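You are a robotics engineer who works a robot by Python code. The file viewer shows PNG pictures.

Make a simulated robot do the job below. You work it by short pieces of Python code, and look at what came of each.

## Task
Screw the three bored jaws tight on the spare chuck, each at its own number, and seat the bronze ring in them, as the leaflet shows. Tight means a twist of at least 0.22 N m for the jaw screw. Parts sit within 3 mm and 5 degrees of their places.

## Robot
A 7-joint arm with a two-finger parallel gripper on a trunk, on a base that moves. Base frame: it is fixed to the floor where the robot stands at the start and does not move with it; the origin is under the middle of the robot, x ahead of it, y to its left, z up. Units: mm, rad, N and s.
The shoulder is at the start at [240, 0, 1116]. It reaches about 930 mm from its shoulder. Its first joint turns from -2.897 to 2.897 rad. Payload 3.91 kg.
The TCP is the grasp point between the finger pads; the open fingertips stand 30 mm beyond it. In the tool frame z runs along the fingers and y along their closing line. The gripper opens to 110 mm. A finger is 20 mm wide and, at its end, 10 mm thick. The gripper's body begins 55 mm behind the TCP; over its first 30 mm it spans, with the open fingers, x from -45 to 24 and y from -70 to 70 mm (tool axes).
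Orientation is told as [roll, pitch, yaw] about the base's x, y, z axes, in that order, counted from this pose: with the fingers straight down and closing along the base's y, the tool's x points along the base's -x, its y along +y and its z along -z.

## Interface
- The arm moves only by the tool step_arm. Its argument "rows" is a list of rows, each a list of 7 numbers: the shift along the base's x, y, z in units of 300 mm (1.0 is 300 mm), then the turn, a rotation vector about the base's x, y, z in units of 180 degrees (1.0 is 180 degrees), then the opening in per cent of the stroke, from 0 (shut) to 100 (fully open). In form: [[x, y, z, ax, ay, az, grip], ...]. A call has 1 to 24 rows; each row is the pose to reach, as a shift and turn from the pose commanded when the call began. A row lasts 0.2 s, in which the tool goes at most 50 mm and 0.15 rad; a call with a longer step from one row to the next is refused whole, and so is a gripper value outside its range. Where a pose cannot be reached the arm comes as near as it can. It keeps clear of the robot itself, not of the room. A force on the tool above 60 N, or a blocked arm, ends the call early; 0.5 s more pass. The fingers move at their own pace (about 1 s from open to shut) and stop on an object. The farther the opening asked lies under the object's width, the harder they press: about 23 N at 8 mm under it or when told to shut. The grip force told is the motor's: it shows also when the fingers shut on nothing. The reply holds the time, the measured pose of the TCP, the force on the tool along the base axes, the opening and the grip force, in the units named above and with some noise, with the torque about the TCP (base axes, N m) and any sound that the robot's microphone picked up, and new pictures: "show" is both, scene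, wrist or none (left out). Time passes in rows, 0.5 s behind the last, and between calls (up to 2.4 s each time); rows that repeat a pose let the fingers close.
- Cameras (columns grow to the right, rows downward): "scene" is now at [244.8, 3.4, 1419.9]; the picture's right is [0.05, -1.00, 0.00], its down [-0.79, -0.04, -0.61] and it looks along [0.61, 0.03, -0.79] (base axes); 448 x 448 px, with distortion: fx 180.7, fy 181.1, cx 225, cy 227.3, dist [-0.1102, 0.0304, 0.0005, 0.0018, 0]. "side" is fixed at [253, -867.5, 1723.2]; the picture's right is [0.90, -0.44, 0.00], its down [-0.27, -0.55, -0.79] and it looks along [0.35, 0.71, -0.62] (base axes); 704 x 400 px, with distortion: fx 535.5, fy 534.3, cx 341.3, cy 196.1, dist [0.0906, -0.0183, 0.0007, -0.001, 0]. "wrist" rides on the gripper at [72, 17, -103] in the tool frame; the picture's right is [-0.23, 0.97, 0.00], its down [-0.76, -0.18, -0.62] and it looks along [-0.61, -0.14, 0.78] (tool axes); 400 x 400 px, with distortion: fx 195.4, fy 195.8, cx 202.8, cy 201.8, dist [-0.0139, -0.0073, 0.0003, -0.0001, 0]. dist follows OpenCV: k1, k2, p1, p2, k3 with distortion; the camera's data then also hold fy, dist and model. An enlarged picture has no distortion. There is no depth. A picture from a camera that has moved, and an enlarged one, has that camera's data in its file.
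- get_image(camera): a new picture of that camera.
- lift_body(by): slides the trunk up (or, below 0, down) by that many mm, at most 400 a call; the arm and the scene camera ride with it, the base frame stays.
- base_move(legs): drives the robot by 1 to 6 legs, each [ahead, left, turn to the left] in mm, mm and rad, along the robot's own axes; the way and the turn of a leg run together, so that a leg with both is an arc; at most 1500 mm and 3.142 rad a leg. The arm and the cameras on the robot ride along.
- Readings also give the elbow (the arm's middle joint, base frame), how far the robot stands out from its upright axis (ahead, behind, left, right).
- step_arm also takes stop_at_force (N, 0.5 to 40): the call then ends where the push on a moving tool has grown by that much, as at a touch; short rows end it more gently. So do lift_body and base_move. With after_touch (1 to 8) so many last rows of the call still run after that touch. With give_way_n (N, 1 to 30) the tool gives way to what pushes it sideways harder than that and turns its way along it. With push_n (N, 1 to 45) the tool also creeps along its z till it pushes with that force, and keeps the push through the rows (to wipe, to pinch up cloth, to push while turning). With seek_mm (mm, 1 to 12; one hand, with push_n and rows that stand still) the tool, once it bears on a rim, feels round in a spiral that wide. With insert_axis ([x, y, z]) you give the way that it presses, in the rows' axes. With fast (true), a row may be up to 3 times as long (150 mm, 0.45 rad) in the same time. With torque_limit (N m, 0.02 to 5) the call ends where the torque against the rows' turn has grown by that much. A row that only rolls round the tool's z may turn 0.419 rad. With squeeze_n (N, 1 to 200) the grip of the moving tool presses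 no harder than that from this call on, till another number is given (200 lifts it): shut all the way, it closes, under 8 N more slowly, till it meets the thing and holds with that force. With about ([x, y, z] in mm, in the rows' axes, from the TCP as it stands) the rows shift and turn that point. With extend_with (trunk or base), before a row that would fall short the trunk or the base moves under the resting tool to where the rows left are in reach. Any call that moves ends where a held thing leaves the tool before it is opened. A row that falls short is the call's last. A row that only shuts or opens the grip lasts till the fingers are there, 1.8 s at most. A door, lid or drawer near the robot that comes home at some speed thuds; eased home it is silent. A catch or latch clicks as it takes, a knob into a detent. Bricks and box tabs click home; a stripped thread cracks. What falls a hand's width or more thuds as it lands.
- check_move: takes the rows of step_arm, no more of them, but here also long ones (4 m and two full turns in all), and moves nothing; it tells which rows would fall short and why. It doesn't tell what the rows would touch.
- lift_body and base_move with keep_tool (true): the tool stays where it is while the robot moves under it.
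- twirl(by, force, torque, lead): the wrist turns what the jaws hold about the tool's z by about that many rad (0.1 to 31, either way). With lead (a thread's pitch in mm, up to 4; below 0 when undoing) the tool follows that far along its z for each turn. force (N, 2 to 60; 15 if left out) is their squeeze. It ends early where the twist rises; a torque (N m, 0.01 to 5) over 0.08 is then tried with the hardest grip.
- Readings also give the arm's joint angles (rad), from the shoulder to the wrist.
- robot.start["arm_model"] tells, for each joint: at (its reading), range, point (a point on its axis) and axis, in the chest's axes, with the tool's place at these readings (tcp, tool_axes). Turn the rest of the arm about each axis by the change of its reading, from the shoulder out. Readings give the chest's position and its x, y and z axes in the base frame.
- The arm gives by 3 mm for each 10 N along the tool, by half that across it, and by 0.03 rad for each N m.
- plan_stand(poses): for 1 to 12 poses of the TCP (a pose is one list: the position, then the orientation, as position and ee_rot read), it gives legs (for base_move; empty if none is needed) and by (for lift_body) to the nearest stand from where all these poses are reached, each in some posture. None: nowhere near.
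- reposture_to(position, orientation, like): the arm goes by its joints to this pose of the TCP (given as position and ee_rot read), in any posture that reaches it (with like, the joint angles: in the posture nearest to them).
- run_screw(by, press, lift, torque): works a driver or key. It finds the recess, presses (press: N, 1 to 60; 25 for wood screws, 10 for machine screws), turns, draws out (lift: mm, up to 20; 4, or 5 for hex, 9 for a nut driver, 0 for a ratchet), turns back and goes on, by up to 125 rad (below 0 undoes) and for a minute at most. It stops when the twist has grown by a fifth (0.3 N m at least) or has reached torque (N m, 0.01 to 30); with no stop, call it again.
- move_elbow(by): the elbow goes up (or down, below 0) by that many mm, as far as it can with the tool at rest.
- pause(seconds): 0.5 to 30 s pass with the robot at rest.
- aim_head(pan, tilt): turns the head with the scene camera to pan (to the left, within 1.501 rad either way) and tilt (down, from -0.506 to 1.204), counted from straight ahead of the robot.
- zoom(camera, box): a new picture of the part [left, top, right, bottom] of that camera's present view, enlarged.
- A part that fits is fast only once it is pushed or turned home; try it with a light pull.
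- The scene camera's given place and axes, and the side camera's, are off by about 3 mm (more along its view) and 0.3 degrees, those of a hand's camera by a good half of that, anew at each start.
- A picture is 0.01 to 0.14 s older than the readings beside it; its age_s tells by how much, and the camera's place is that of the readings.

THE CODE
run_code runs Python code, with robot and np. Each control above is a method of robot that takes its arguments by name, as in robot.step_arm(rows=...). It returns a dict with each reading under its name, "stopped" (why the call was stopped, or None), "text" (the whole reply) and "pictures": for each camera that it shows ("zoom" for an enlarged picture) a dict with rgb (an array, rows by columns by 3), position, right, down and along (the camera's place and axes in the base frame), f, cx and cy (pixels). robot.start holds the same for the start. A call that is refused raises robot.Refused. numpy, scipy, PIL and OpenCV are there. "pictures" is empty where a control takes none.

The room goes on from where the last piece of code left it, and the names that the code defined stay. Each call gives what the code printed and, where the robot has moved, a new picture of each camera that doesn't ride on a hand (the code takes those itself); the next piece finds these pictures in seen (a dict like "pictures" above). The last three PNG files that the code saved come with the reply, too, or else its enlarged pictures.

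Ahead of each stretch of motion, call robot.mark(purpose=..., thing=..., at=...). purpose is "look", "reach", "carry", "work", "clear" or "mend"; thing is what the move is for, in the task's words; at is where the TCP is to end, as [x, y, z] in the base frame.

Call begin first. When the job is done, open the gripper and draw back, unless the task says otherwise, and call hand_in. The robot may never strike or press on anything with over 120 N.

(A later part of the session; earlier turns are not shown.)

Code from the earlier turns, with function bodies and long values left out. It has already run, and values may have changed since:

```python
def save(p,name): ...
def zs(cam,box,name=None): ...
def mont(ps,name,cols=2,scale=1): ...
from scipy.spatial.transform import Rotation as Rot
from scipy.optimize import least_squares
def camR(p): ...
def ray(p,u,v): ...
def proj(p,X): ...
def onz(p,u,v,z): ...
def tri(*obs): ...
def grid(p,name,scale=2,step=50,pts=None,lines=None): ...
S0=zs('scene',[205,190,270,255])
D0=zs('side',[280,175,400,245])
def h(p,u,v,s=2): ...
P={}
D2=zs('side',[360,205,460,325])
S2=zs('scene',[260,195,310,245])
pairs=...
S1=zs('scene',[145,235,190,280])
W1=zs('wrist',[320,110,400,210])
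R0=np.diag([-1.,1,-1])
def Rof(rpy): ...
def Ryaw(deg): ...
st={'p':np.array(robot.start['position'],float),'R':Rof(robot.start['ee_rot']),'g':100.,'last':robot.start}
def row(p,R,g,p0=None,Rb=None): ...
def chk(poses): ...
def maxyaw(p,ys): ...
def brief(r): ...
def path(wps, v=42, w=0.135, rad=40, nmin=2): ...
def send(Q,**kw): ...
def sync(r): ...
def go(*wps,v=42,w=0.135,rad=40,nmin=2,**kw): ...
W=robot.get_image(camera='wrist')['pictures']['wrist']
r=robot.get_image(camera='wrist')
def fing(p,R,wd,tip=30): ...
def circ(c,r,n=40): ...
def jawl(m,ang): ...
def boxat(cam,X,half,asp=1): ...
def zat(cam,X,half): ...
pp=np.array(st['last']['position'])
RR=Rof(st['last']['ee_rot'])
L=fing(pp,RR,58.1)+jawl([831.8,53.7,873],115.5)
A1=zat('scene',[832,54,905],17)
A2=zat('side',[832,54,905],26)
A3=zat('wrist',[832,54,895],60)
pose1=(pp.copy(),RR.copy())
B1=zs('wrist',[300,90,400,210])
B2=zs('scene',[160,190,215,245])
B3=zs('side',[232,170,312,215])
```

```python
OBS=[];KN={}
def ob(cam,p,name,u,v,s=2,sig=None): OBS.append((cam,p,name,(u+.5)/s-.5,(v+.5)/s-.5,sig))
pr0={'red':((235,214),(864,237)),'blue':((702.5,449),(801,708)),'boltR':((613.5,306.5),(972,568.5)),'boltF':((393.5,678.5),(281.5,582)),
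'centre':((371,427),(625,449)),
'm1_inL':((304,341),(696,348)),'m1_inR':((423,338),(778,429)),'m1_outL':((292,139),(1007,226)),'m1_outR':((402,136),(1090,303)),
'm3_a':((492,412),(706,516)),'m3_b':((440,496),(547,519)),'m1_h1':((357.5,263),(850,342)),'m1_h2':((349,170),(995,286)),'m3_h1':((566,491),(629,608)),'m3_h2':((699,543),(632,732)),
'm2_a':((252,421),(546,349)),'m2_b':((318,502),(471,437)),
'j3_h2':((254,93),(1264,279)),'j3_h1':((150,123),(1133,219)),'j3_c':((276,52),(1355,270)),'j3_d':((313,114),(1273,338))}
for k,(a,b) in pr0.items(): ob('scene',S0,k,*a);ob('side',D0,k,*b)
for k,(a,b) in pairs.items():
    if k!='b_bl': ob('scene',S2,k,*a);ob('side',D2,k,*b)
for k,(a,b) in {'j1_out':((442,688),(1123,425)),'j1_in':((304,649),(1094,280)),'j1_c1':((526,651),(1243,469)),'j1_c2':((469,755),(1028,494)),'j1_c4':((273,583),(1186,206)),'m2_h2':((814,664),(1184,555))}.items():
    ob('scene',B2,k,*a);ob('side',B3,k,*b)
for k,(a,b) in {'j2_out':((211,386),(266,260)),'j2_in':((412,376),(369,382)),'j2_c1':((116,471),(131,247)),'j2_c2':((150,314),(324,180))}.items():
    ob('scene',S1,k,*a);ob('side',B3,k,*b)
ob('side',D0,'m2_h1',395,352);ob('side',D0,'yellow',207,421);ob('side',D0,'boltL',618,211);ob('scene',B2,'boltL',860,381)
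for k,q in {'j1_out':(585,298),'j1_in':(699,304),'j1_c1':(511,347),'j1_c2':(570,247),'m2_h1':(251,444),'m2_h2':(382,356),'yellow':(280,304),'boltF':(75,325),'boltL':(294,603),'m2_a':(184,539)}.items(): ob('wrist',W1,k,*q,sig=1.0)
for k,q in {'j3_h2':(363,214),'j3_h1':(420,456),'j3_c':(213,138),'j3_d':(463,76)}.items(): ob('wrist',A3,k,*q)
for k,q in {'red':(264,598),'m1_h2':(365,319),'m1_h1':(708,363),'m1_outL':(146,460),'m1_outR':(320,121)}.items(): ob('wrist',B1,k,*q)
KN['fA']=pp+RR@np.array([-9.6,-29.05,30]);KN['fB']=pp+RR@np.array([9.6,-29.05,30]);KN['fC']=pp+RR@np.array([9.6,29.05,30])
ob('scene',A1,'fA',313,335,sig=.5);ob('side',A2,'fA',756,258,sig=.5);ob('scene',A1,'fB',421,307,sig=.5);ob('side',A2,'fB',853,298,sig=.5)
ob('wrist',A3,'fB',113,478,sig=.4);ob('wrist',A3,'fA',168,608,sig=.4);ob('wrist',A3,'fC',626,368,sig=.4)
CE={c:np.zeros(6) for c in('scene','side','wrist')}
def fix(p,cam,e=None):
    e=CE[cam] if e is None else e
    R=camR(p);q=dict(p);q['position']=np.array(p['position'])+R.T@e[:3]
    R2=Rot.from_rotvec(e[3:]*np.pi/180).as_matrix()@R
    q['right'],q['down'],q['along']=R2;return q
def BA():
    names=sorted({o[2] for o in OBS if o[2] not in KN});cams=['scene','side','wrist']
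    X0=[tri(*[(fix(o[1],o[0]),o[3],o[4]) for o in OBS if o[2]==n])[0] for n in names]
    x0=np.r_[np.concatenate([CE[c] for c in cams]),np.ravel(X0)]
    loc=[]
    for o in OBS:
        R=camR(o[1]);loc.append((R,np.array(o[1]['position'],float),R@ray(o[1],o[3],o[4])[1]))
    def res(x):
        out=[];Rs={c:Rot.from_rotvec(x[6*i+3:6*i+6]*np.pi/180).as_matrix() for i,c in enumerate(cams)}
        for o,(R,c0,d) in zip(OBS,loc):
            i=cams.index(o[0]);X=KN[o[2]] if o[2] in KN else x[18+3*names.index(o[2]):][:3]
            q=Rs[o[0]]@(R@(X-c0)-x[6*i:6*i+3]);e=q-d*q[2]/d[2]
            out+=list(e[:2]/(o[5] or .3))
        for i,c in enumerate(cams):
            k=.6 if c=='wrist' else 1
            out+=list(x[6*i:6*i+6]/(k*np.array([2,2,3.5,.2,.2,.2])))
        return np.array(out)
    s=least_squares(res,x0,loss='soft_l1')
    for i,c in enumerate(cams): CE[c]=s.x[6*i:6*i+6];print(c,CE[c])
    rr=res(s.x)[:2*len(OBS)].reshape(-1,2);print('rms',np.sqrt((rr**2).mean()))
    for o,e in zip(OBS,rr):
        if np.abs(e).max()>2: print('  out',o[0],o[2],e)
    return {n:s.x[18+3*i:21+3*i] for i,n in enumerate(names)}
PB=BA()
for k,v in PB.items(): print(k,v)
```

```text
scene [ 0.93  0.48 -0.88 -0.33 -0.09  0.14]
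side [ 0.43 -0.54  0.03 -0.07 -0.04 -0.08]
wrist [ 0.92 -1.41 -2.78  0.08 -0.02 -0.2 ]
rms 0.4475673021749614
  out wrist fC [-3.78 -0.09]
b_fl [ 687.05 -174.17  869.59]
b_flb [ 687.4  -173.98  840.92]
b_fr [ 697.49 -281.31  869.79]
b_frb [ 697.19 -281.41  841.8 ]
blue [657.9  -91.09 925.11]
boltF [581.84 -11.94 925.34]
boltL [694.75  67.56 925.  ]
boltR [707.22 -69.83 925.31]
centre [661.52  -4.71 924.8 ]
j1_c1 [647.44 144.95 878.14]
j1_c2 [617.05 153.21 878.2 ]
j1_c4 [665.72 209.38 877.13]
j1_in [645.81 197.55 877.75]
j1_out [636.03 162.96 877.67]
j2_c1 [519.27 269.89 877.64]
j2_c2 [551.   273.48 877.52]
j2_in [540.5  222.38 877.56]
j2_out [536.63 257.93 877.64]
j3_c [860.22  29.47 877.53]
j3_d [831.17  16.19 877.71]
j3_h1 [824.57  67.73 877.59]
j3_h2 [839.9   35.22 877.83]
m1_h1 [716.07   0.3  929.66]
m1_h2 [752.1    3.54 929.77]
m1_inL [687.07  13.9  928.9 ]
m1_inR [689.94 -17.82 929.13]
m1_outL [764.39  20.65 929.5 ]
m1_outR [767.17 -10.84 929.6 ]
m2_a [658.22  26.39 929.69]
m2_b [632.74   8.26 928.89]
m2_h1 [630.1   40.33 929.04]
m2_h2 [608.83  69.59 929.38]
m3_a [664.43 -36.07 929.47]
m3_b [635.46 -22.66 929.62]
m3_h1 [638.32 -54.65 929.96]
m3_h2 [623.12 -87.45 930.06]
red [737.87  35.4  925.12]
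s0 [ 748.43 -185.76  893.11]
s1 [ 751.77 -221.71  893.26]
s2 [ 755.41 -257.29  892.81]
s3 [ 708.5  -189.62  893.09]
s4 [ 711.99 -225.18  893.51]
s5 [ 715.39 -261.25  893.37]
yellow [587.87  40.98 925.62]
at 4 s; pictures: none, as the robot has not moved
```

```python
sync(st['last'])
def U(a): return np.array([np.cos(np.radians(a)),np.sin(np.radians(a)),0])
g3=(PB['j3_h1']+PB['j3_h2'])/2+7*U(115.1)
robot.mark(purpose='reach',thing='jaw 3',at=[g3[0],g3[1],883])
r=go((g3[0],g3[1],915,115.1,48),(g3[0],g3[1],883,115.1,45),v=25,rad=10)
print(g3)
```

```text
clock:5.5 | position:[829.9, 57.5, 882.7] | ee_rot:[0.0, 0.001, 2.009] | force:[-0.5, -0.2, 0.1] | wrist_torque:[0.0, -0.01, -0.02] | gripper_width:50.2 | grip_force:0.1 | stopped: None
    {"joints allow a turn about the tool's z of": [2.443, -3.491]}
[829.27  57.81 877.71]
at 6 s; pictures: scene, side
```

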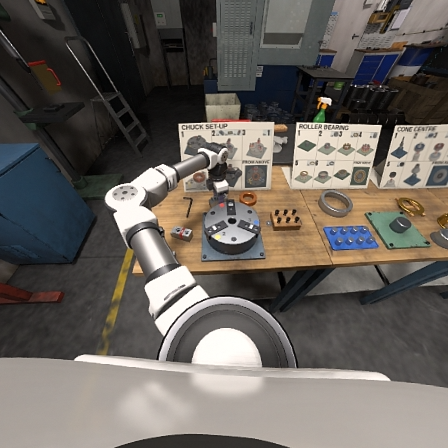

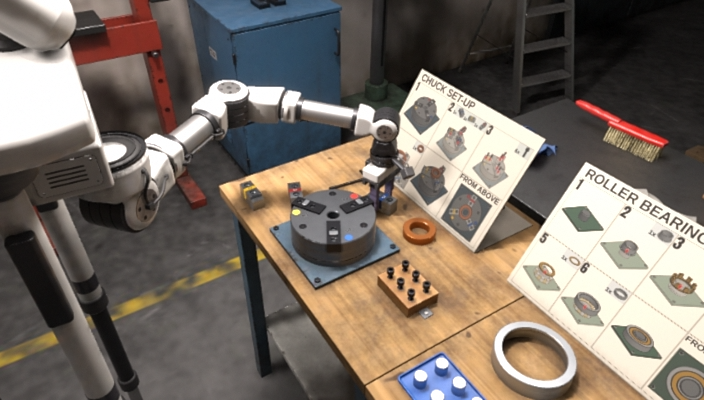

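```python
def zf(cam,X,half):
    return fix(zat(cam,X,half),cam)
m3=(PB['j3_h1']+PB['j3_h2'])/2
A4=zat('wrist',m3,85);grid(fix(A4,'wrist'),'a.png',2,lines=jawl(m3,115.1))
def grip(g,**kw): return send([np.r_[st['p'],st['yaw'],g]],**kw)
r=grip(0)
A5=zat('wrist',m3,85);grid(fix(A5,'wrist'),'b.png',2,lines=jawl(m3,115.1))
```

```text
clock:6.7 | position:[830.0, 57.6, 882.6] | ee_rot:[0.0, 0.001, 2.009] | force:[0.9, -0.4, -0.4] | wrist_torque:[0.0, 0.11, 0.02] | gripper_width:31.9 | grip_force:22.8 | stopped: None
    {'mean force': [0.35, -0.21, 0.1], "joints allow a turn about the tool's z of": [2.443, -3.491]}
at 7 s; pictures: scene, side, a.png, b.png
```

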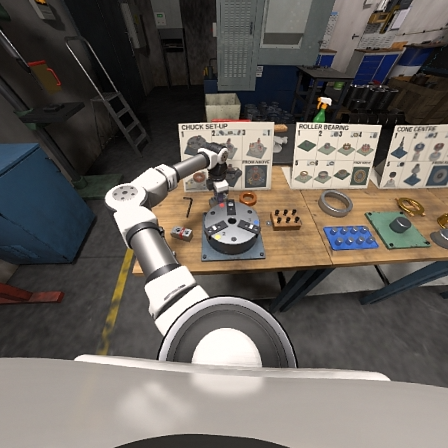

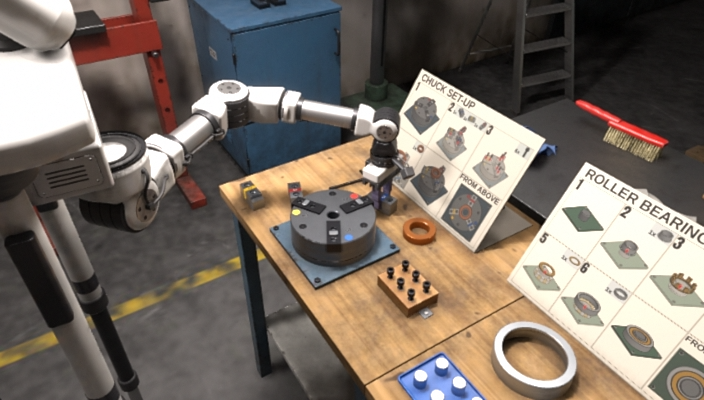

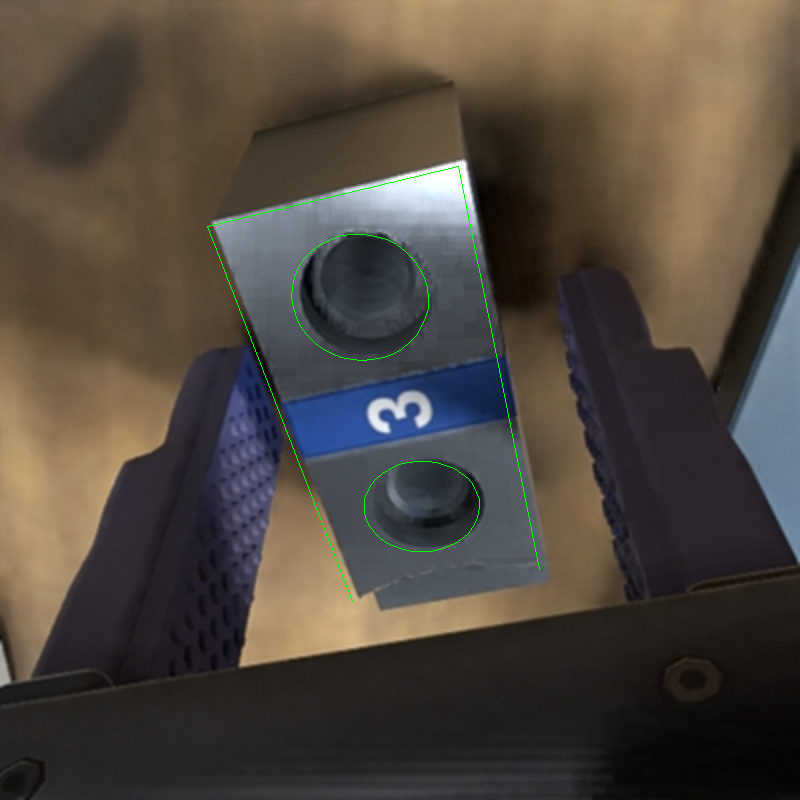

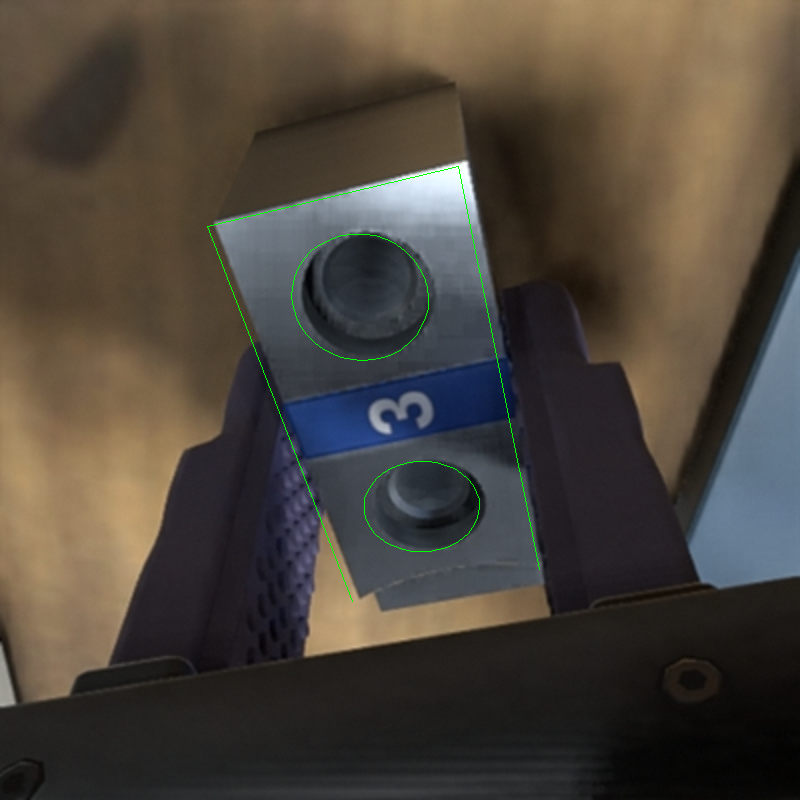

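```python
for k,q in {'j3_h2':(366,292),'j3_h1':(427,503),'j3_c':(212,222),'j3_d':(466,160)}.items(): ob('wrist',A4,k,*q)
PB=BA()
def fitchuck():
    def res(x):
        o=[]
        for k,a in (('m1',0),('m2',120),('m3',240)):
            for hh,rr in(('h1',x[3]),('h2',x[3]+36)): o+=list(PB[k+'_'+hh][:2]-x[:2]-rr*U(x[2]+a)[:2])
        o+=list(PB['centre'][:2]-x[:2]);return o
    s=least_squares(res,[661,-4,5,55]);print(s.x,np.round(s.fun,2));return s.x
cx,cy,ca,rh=fitchuck()
C=np.array([cx,cy,0]);MA={1:ca,2:ca+120,3:ca-120}
t3=C+(rh+18-7)*U(MA[3]);print(t3)
sync(st['last'])
robot.mark(purpose='carry',thing='jaw 3',at=[t3[0],t3[1],973])
r=go((st['p'][0],st['p'][1],1020,115.1,0),(t3[0],t3[1],1020,MA[3]+180,0),(t3[0],t3[1],986,MA[3]+180,0),v=36,rad=35)
def jawbox(m,ang,z0,z1):
    u=U(ang);v=U(ang+90);m=np.array([m[0],m[1],0.]);L=[]
    for z in(z0,z1): L.append([m+u*a+v*b+[0,0,z] for a,b in [(48,16),(-32,16),(-32,-16),(48,-16),(48,16)]])
    return L
mm=C+(rh+18)*U(MA[3])
def look3(X,L,hs=(17,24,75)):
    o=[]
    for cam,hh,nm in zip(('scene','side','wrist'),hs,'abc'):
        p=zat(cam,X,hh);grid(fix(p,cam),nm+'.png',2,lines=L);o.append(p)
    return o
def held(r):
    p=np.array(r['position']);a=np.degrees(r['ee_rot'][2]);m=p-7*U(a)
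    return jawbox(m,a,p[2]-43,p[2]-5)+[circ(m+18*U(a)-[0,0,5],9),circ(m-18*U(a)-[0,0,5],9)]
E=look3([mm[0],mm[1],950],held(r)+jawbox(mm,MA[3]+180,929.6,929.6))
```

```text
scene [ 0.16 -0.   -2.3  -0.26 -0.14  0.06]
side [ 0.06 -0.8  -2.34 -0.06 -0.04 -0.2 ]
wrist [ 0.68 -0.92 -3.06 -0.02 -0.05 -0.22]
rms 0.5992432316867714
  out wrist j3_c [ 0.88 -2.42]
  out wrist m1_outL [ 0.2  -2.46]
  out wrist fC [-3.59 -0.47]
  out wrist j3_h2 [-1.49  2.51]
  out wrist j3_d [-1.33  3.24]
[661.02  -4.57   5.1   55.13] [-0.22  0.02  0.06  0.07  0.4   0.13 -0.2  -0.06 -0.    0.01 -0.12 -0.17  0.08 -0.01]
[633.18 -64.55   0.  ]
clock:9.5 | position:[629.6, -66.0, 986.7] | ee_rot:[0.0, 0.003, 1.135] | force:[-0.2, -0.7, -6.1] | wrist_torque:[-0.03, -0.02, 0.02] | gripper_width:31.9 | grip_force:22.6 | stopped: None
    {"joints allow a turn about the tool's z of": [2.269, -3.84]}
at 10 s; pictures: scene, side, a.png, b.png, c.png
```

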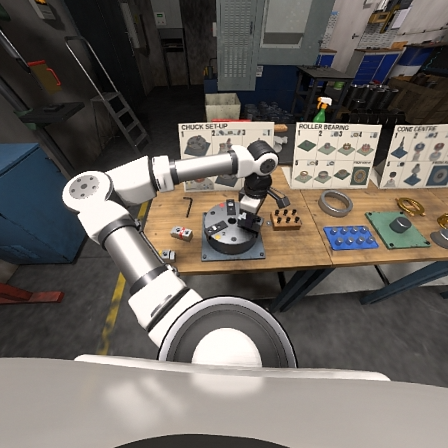

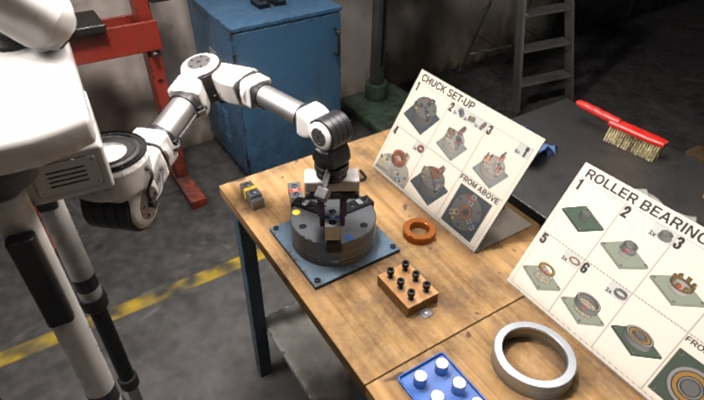

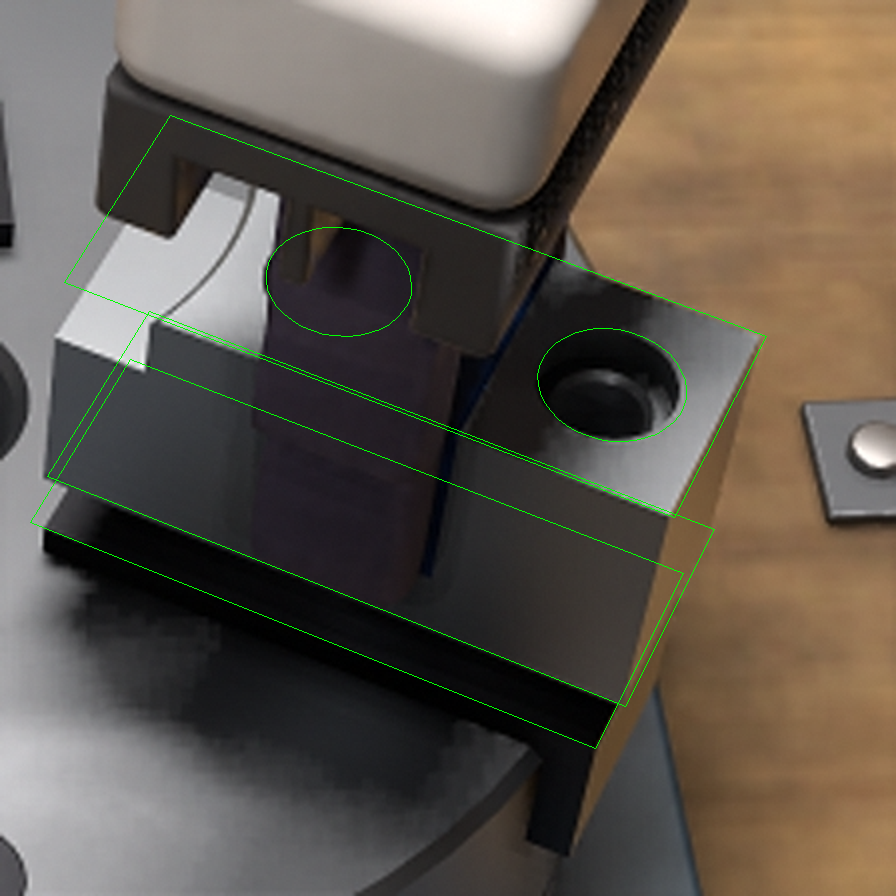

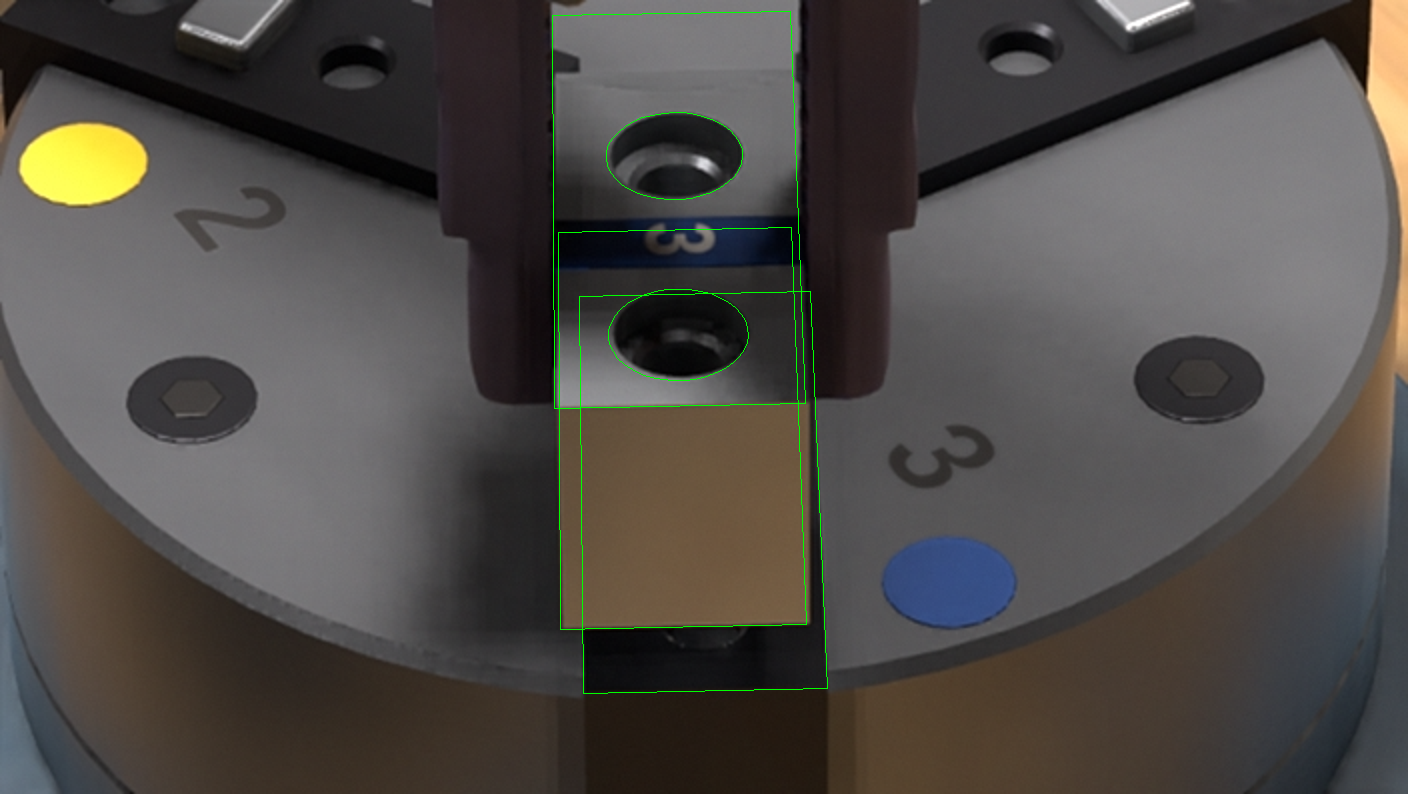

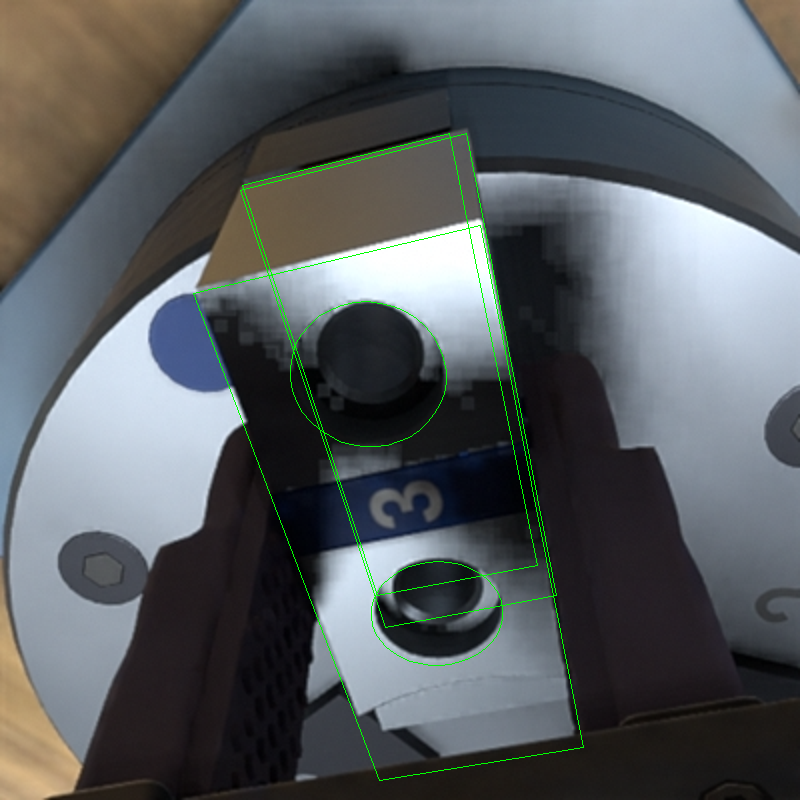

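```python
sync(st['last'])
a3=MA[3]+180
Q=[(t3[0],t3[1],z,a3,0) for z in (983,980,977,974,971,968)]
r=send(Q,stop_at_force=7)
E=look3([mm[0],mm[1],945],held(r)+jawbox(mm,MA[3]+180,929.6,929.6))
```

```text
clock:11.2 | position:[634.4, -65.5, 975.4] | ee_rot:[0.007, 0.007, 1.138] | force:[-3.0, -0.3, -6.2] | wrist_torque:[0.01, 0.17, 0.02] | gripper_width:31.7 | grip_force:23.2 | stopped: stopped in row 6: the force on the tool changed by as much as was asked; the commanded pose now lies on the row's line, as far along as the tool got
    {"joints allow a turn about the tool's z of": [2.269, -3.84], 'stopped in row 6': "the force on the tool changed by as much as was asked; the commanded pose now lies on the row's line, as far along as the tool got"}
at 11 s; pictures: scene, side, a.png, b.png, c.png
```

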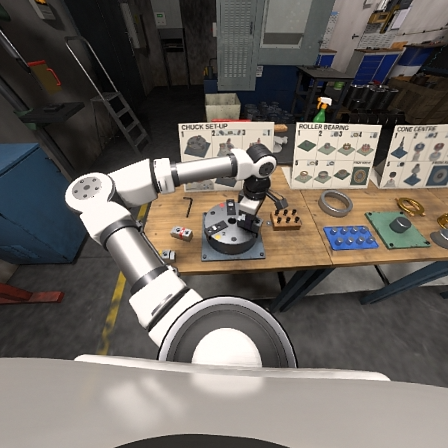

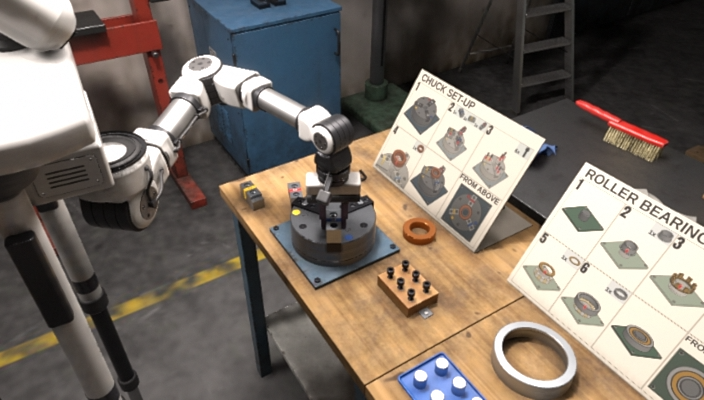

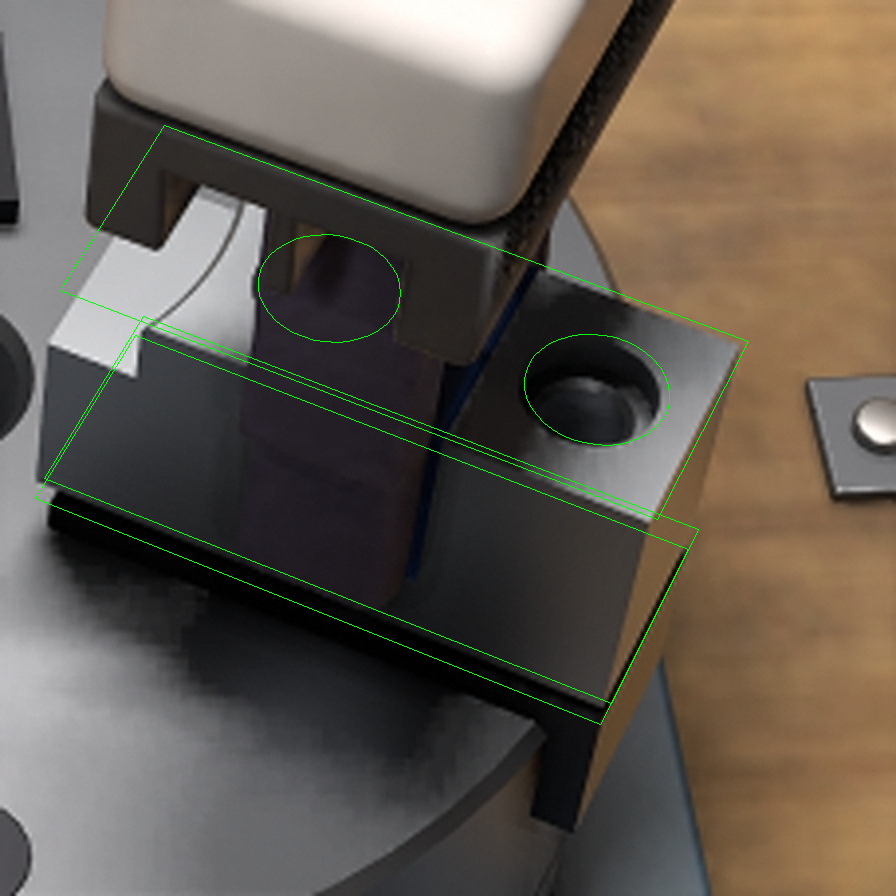

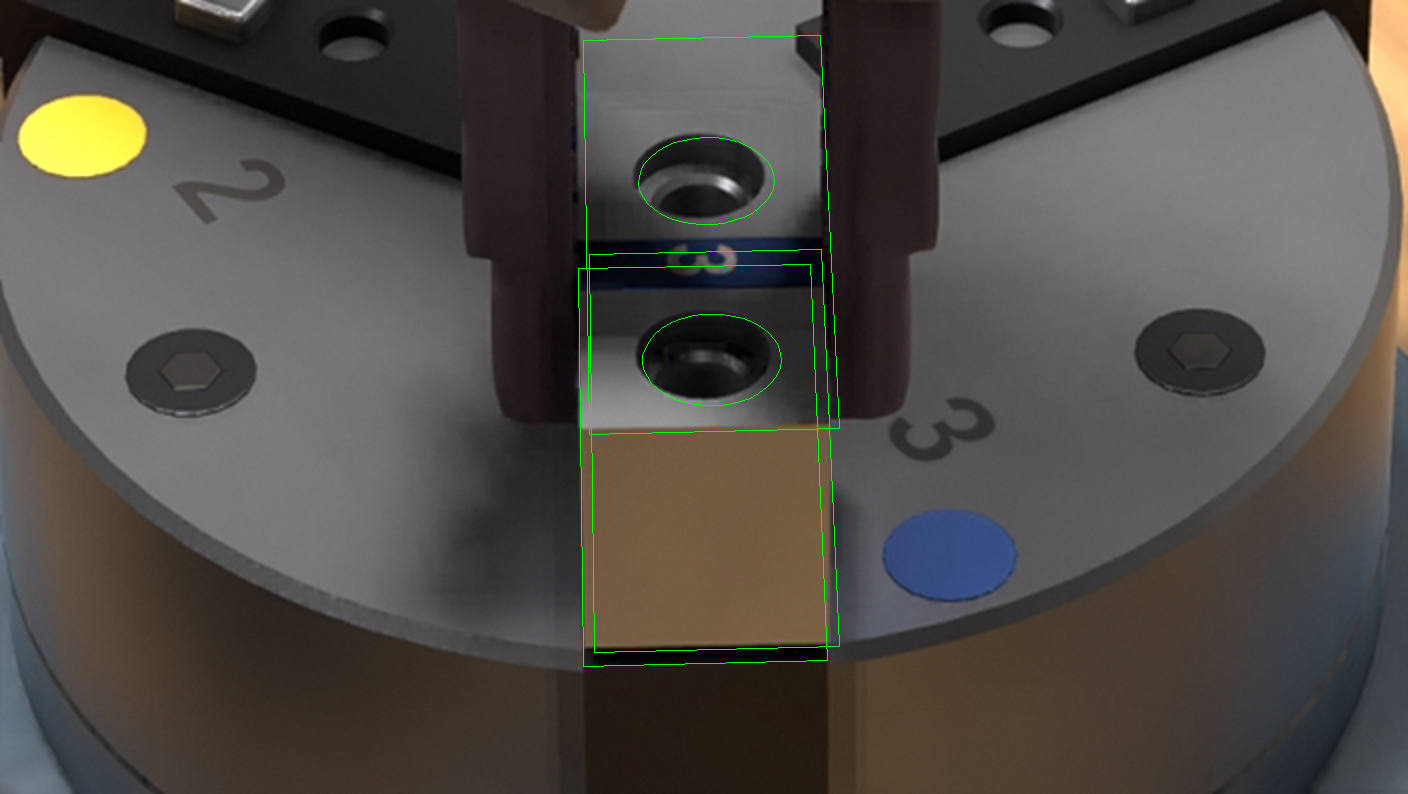

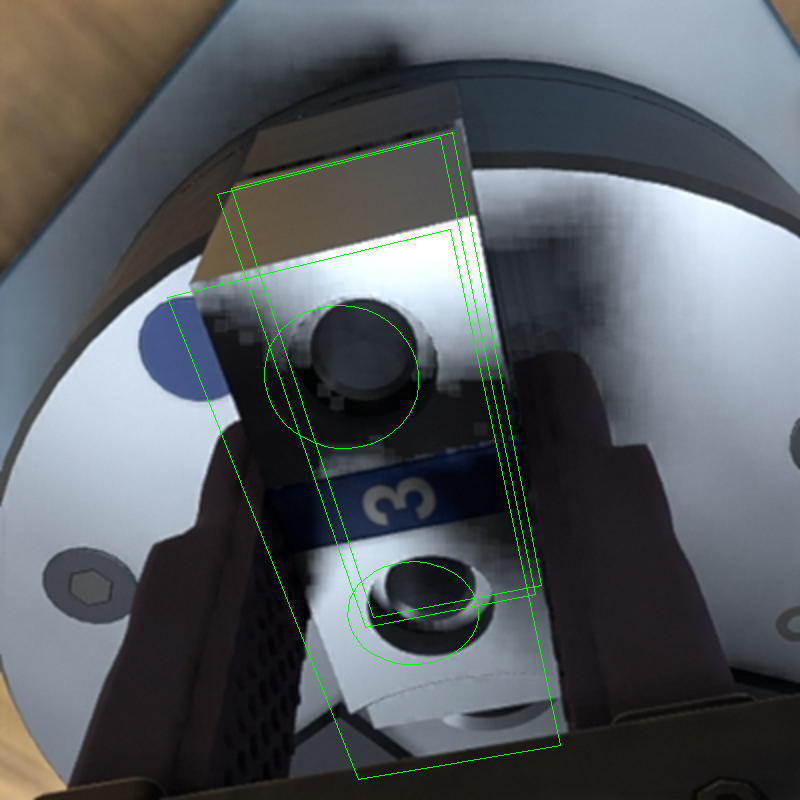

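```python
W0=robot.get_image(camera='wrist')['pictures']['wrist']
Rc_t=np.array([[-0.2275,0.9737,0.0015],[-0.762,-0.1771,-0.6229],[-0.6063,-0.1428,0.7823]])
# exact mount from earlier picture + readings
def mount(pic,p,R): return R.T@(np.array(pic['position'])-p), camR(pic)@R
print(mount(A3,*pose1)); print(mount(W1,np.array(robot.start['position']),Rof(robot.start['ee_rot'])))
ct,Rct=mount(A3,*pose1)
def now():
    w=robot.get_image(camera='wrist')['pictures']['wrist']
    R=camR(w).T@Rct;p=np.array(w['position'])-R@ct
    return p,Rot.from_matrix(R@R0.T).as_euler('xyz')
for i in range(4): print(*now())
for k,(a,b) in {'t1':((320,190),(921,265)),'t2':((386,189),(970,311)),'t3':((387,220),(924,328)),'t4':((321,221),(877,280))}.items():
    print(k,tri(h(fix(S0,'scene'),*a),h(fix(D0,'side'),*b)))
X=C+85*U(MA[3])+[0,0,932]
mont([zat('side',X,10),zat('scene',X,9)],'a.png',scale=1.4)
```

```text
(array([  71.08,   16.92, -103.11]), array([[-0.23,  0.97,  0.  ],
       [-0.76, -0.18, -0.62],
       [-0.61, -0.14,  0.78]]))
(array([  71.58,   16.87, -103.3 ]), array([[-0.23,  0.97,  0.  ],
       [-0.76, -0.18, -0.62],
       [-0.61, -0.14,  0.78]]))
[631.53 -66.43 976.34] [0.01 0.   1.14]
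[631.53 -66.43 976.34] [0.01 0.   1.14]
[631.53 -66.43 976.34] [0.01 0.   1.14]
[631.53 -66.43 976.34] [0.01 0.   1.14]
t1 (array([738.53,  11.56, 934.38]), np.float64(0.19240879149343404))
t2 (array([740.24,  -6.8 , 934.22]), np.float64(0.008639991762639904))
t3 (array([728.97,  -7.23, 933.75]), np.float64(0.27875456541331434))
t4 (array([727.47,  11.01, 934.08]), np.float64(0.3348971217301306))
at 11 s; pictures: a.png
```

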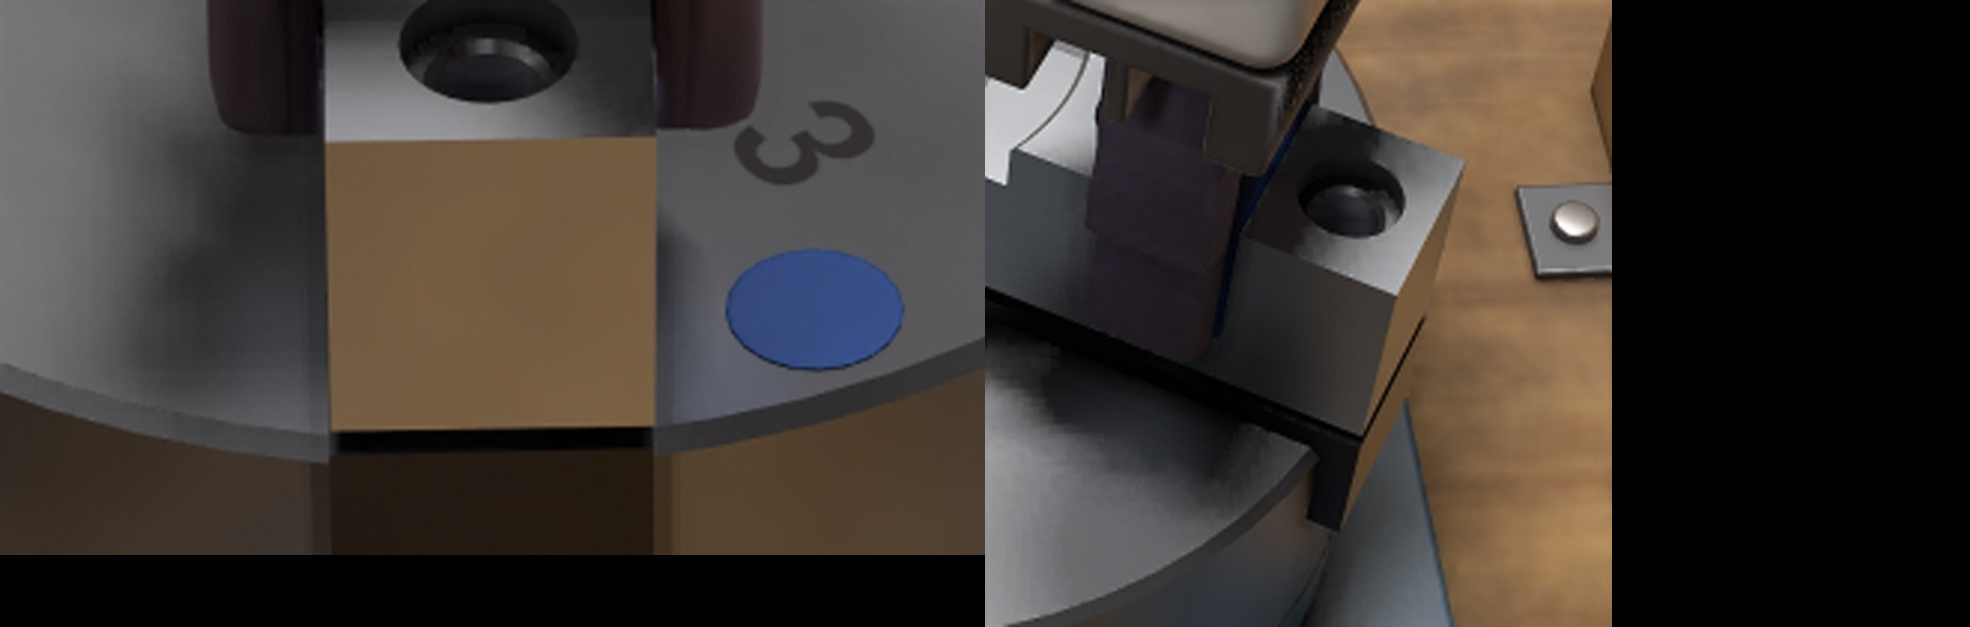

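```python
robot.mark(purpose='work',thing='jaw 3',at=[t3[0],t3[1],972.6])
p=st['p'].copy()
Q=[(p[0]-0.5,p[1],p[2]-d,st['yaw'],0) for d in (1.5,3,4.5,6,6,6)]
r=send(Q,stop_at_force=18)
print(*now())
E=look3([mm[0],mm[1],945],held(r)+jawbox(mm,MA[3]+180,929.6,929.6))
```

```text
clock:12.5 | position:[633.2, -65.5, 973.6] | ee_rot:[-0.001, 0.005, 1.138] | force:[-4.2, -1.2, 3.5] | wrist_torque:[-0.11, 0.11, 0.0] | gripper_width:32.2 | grip_force:22.7 | stopped: None
    {'mean force': [-4.17, -1.44, 3.9], "joints allow a turn about the tool's z of": [2.094, -3.84]}
[631.94 -67.15 972.37] [0.   0.   1.14]
at 13 s; pictures: scene, side, a.png, b.png, c.png
```

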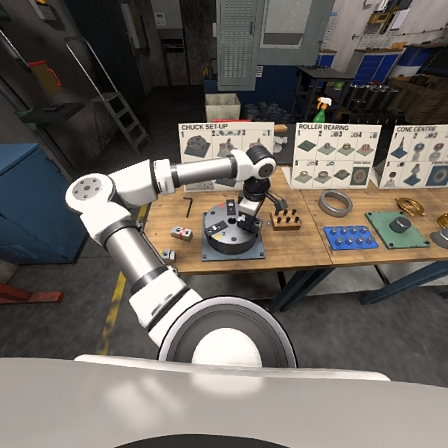

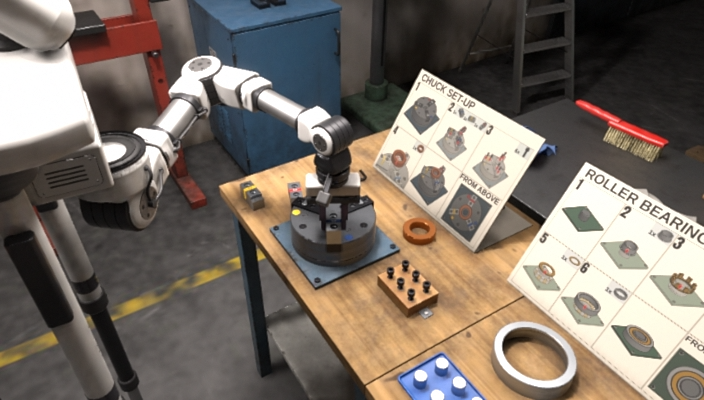

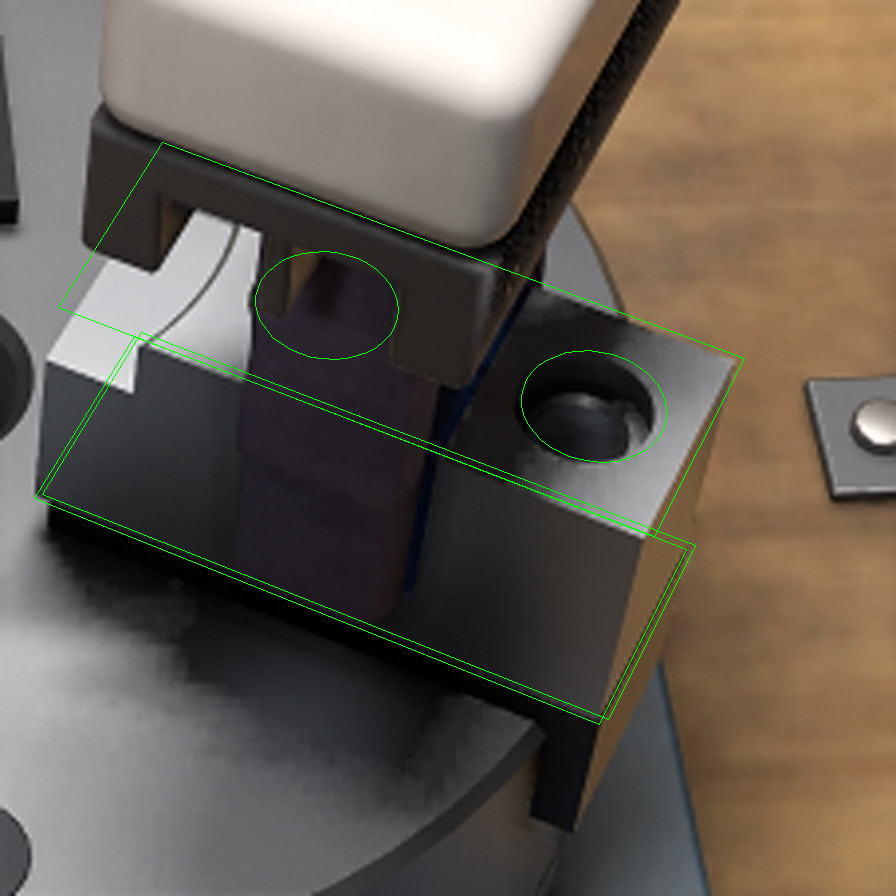

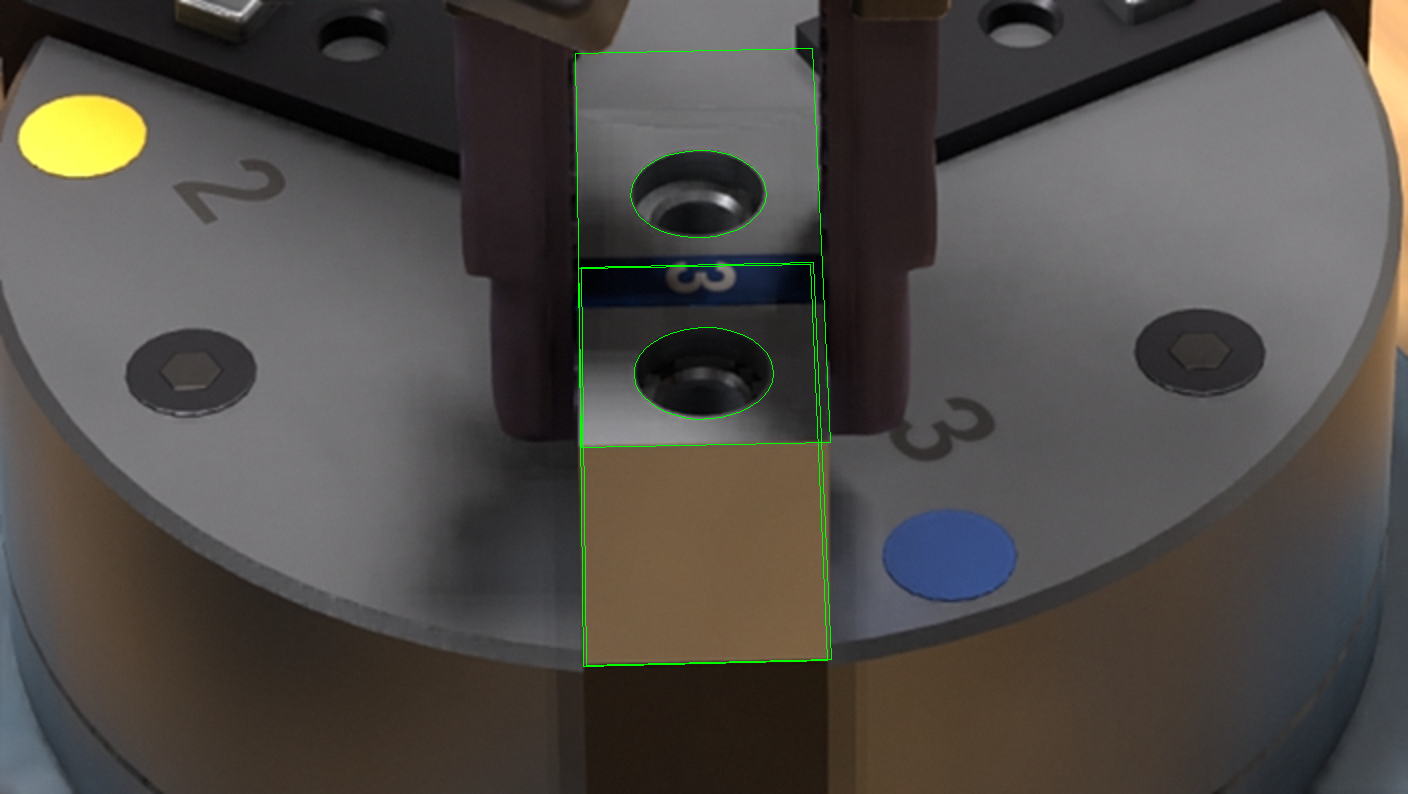

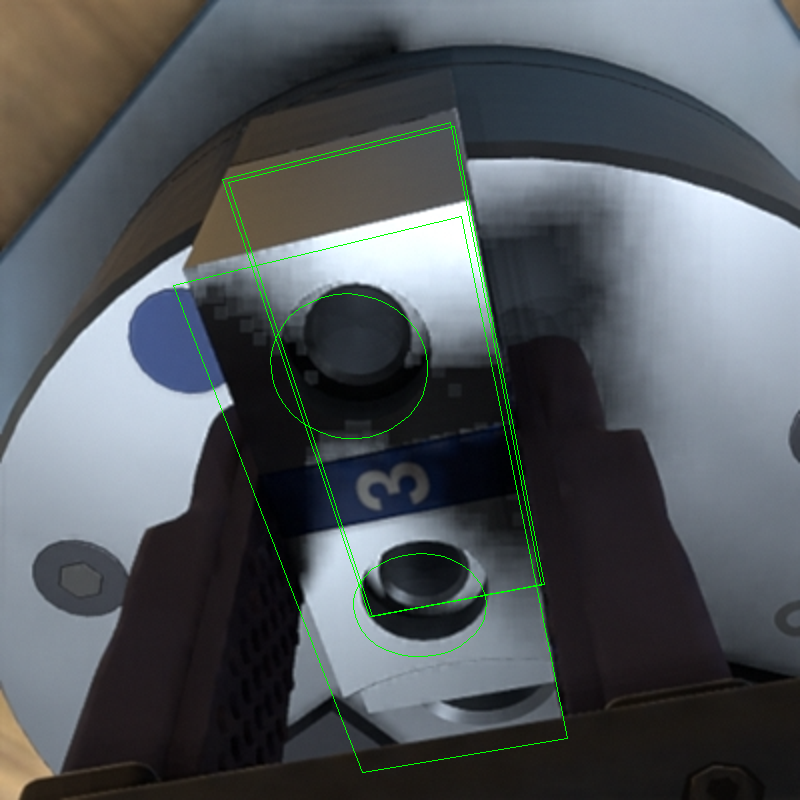

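```python
sync(st['last'])
def jawpose(a,b): 
    d=PB[b]-PB[a];return (PB[a]+PB[b])/2,np.degrees(np.arctan2(d[1],d[0]))
m1,a1=jawpose('j1_out','j1_in');g1=m1+7*U(a1);print(m1,a1,g1)
robot.mark(purpose='clear',thing='jaw 3',at=[633,-65,1020])
r=grip(48)
robot.mark(purpose='reach',thing='jaw 1',at=[g1[0],g1[1],883])
p=st['p'].copy()
r=go((p[0],p[1],1030,st['yaw'],48),(g1[0],g1[1],1030,a1,48),(g1[0],g1[1],922,a1,48),rad=45)
print(*now())
E=look3(m1+[0,0,10],jawl(m1,a1)+fing(np.array(r['position']),Rof(r['ee_rot']),r['gripper_width']))
```

```text
[640.59 180.71 877.86] 74.14755952267289 [642.5  187.45 877.86]
clock:14.1 | position:[633.3, -65.6, 973.8] | ee_rot:[0.001, 0.005, 1.138] | force:[-0.7, 0.0, -0.8] | wrist_torque:[0.0, -0.01, -0.02] | gripper_width:52.8 | grip_force:0.2 | stopped: None
    {'mean force': [-0.33, -0.09, -1.64], "joints allow a turn about the tool's z of": [2.269, -3.84]}
clock:16.7 | position:[643.9, 185.6, 917.6] | ee_rot:[0.002, -0.002, 1.291] | force:[0.4, 0.2, -1.0] | wrist_torque:[-0.01, 0.01, -0.01] | gripper_width:52.8 | grip_force:0.0 | stopped: None
    {"joints allow a turn about the tool's z of": [1.571, -4.189]}
[644.11 185.31 918.3 ] [ 0.   -0.    1.29]
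at 17 s; pictures: scene, side, a.png, b.png, c.png
```

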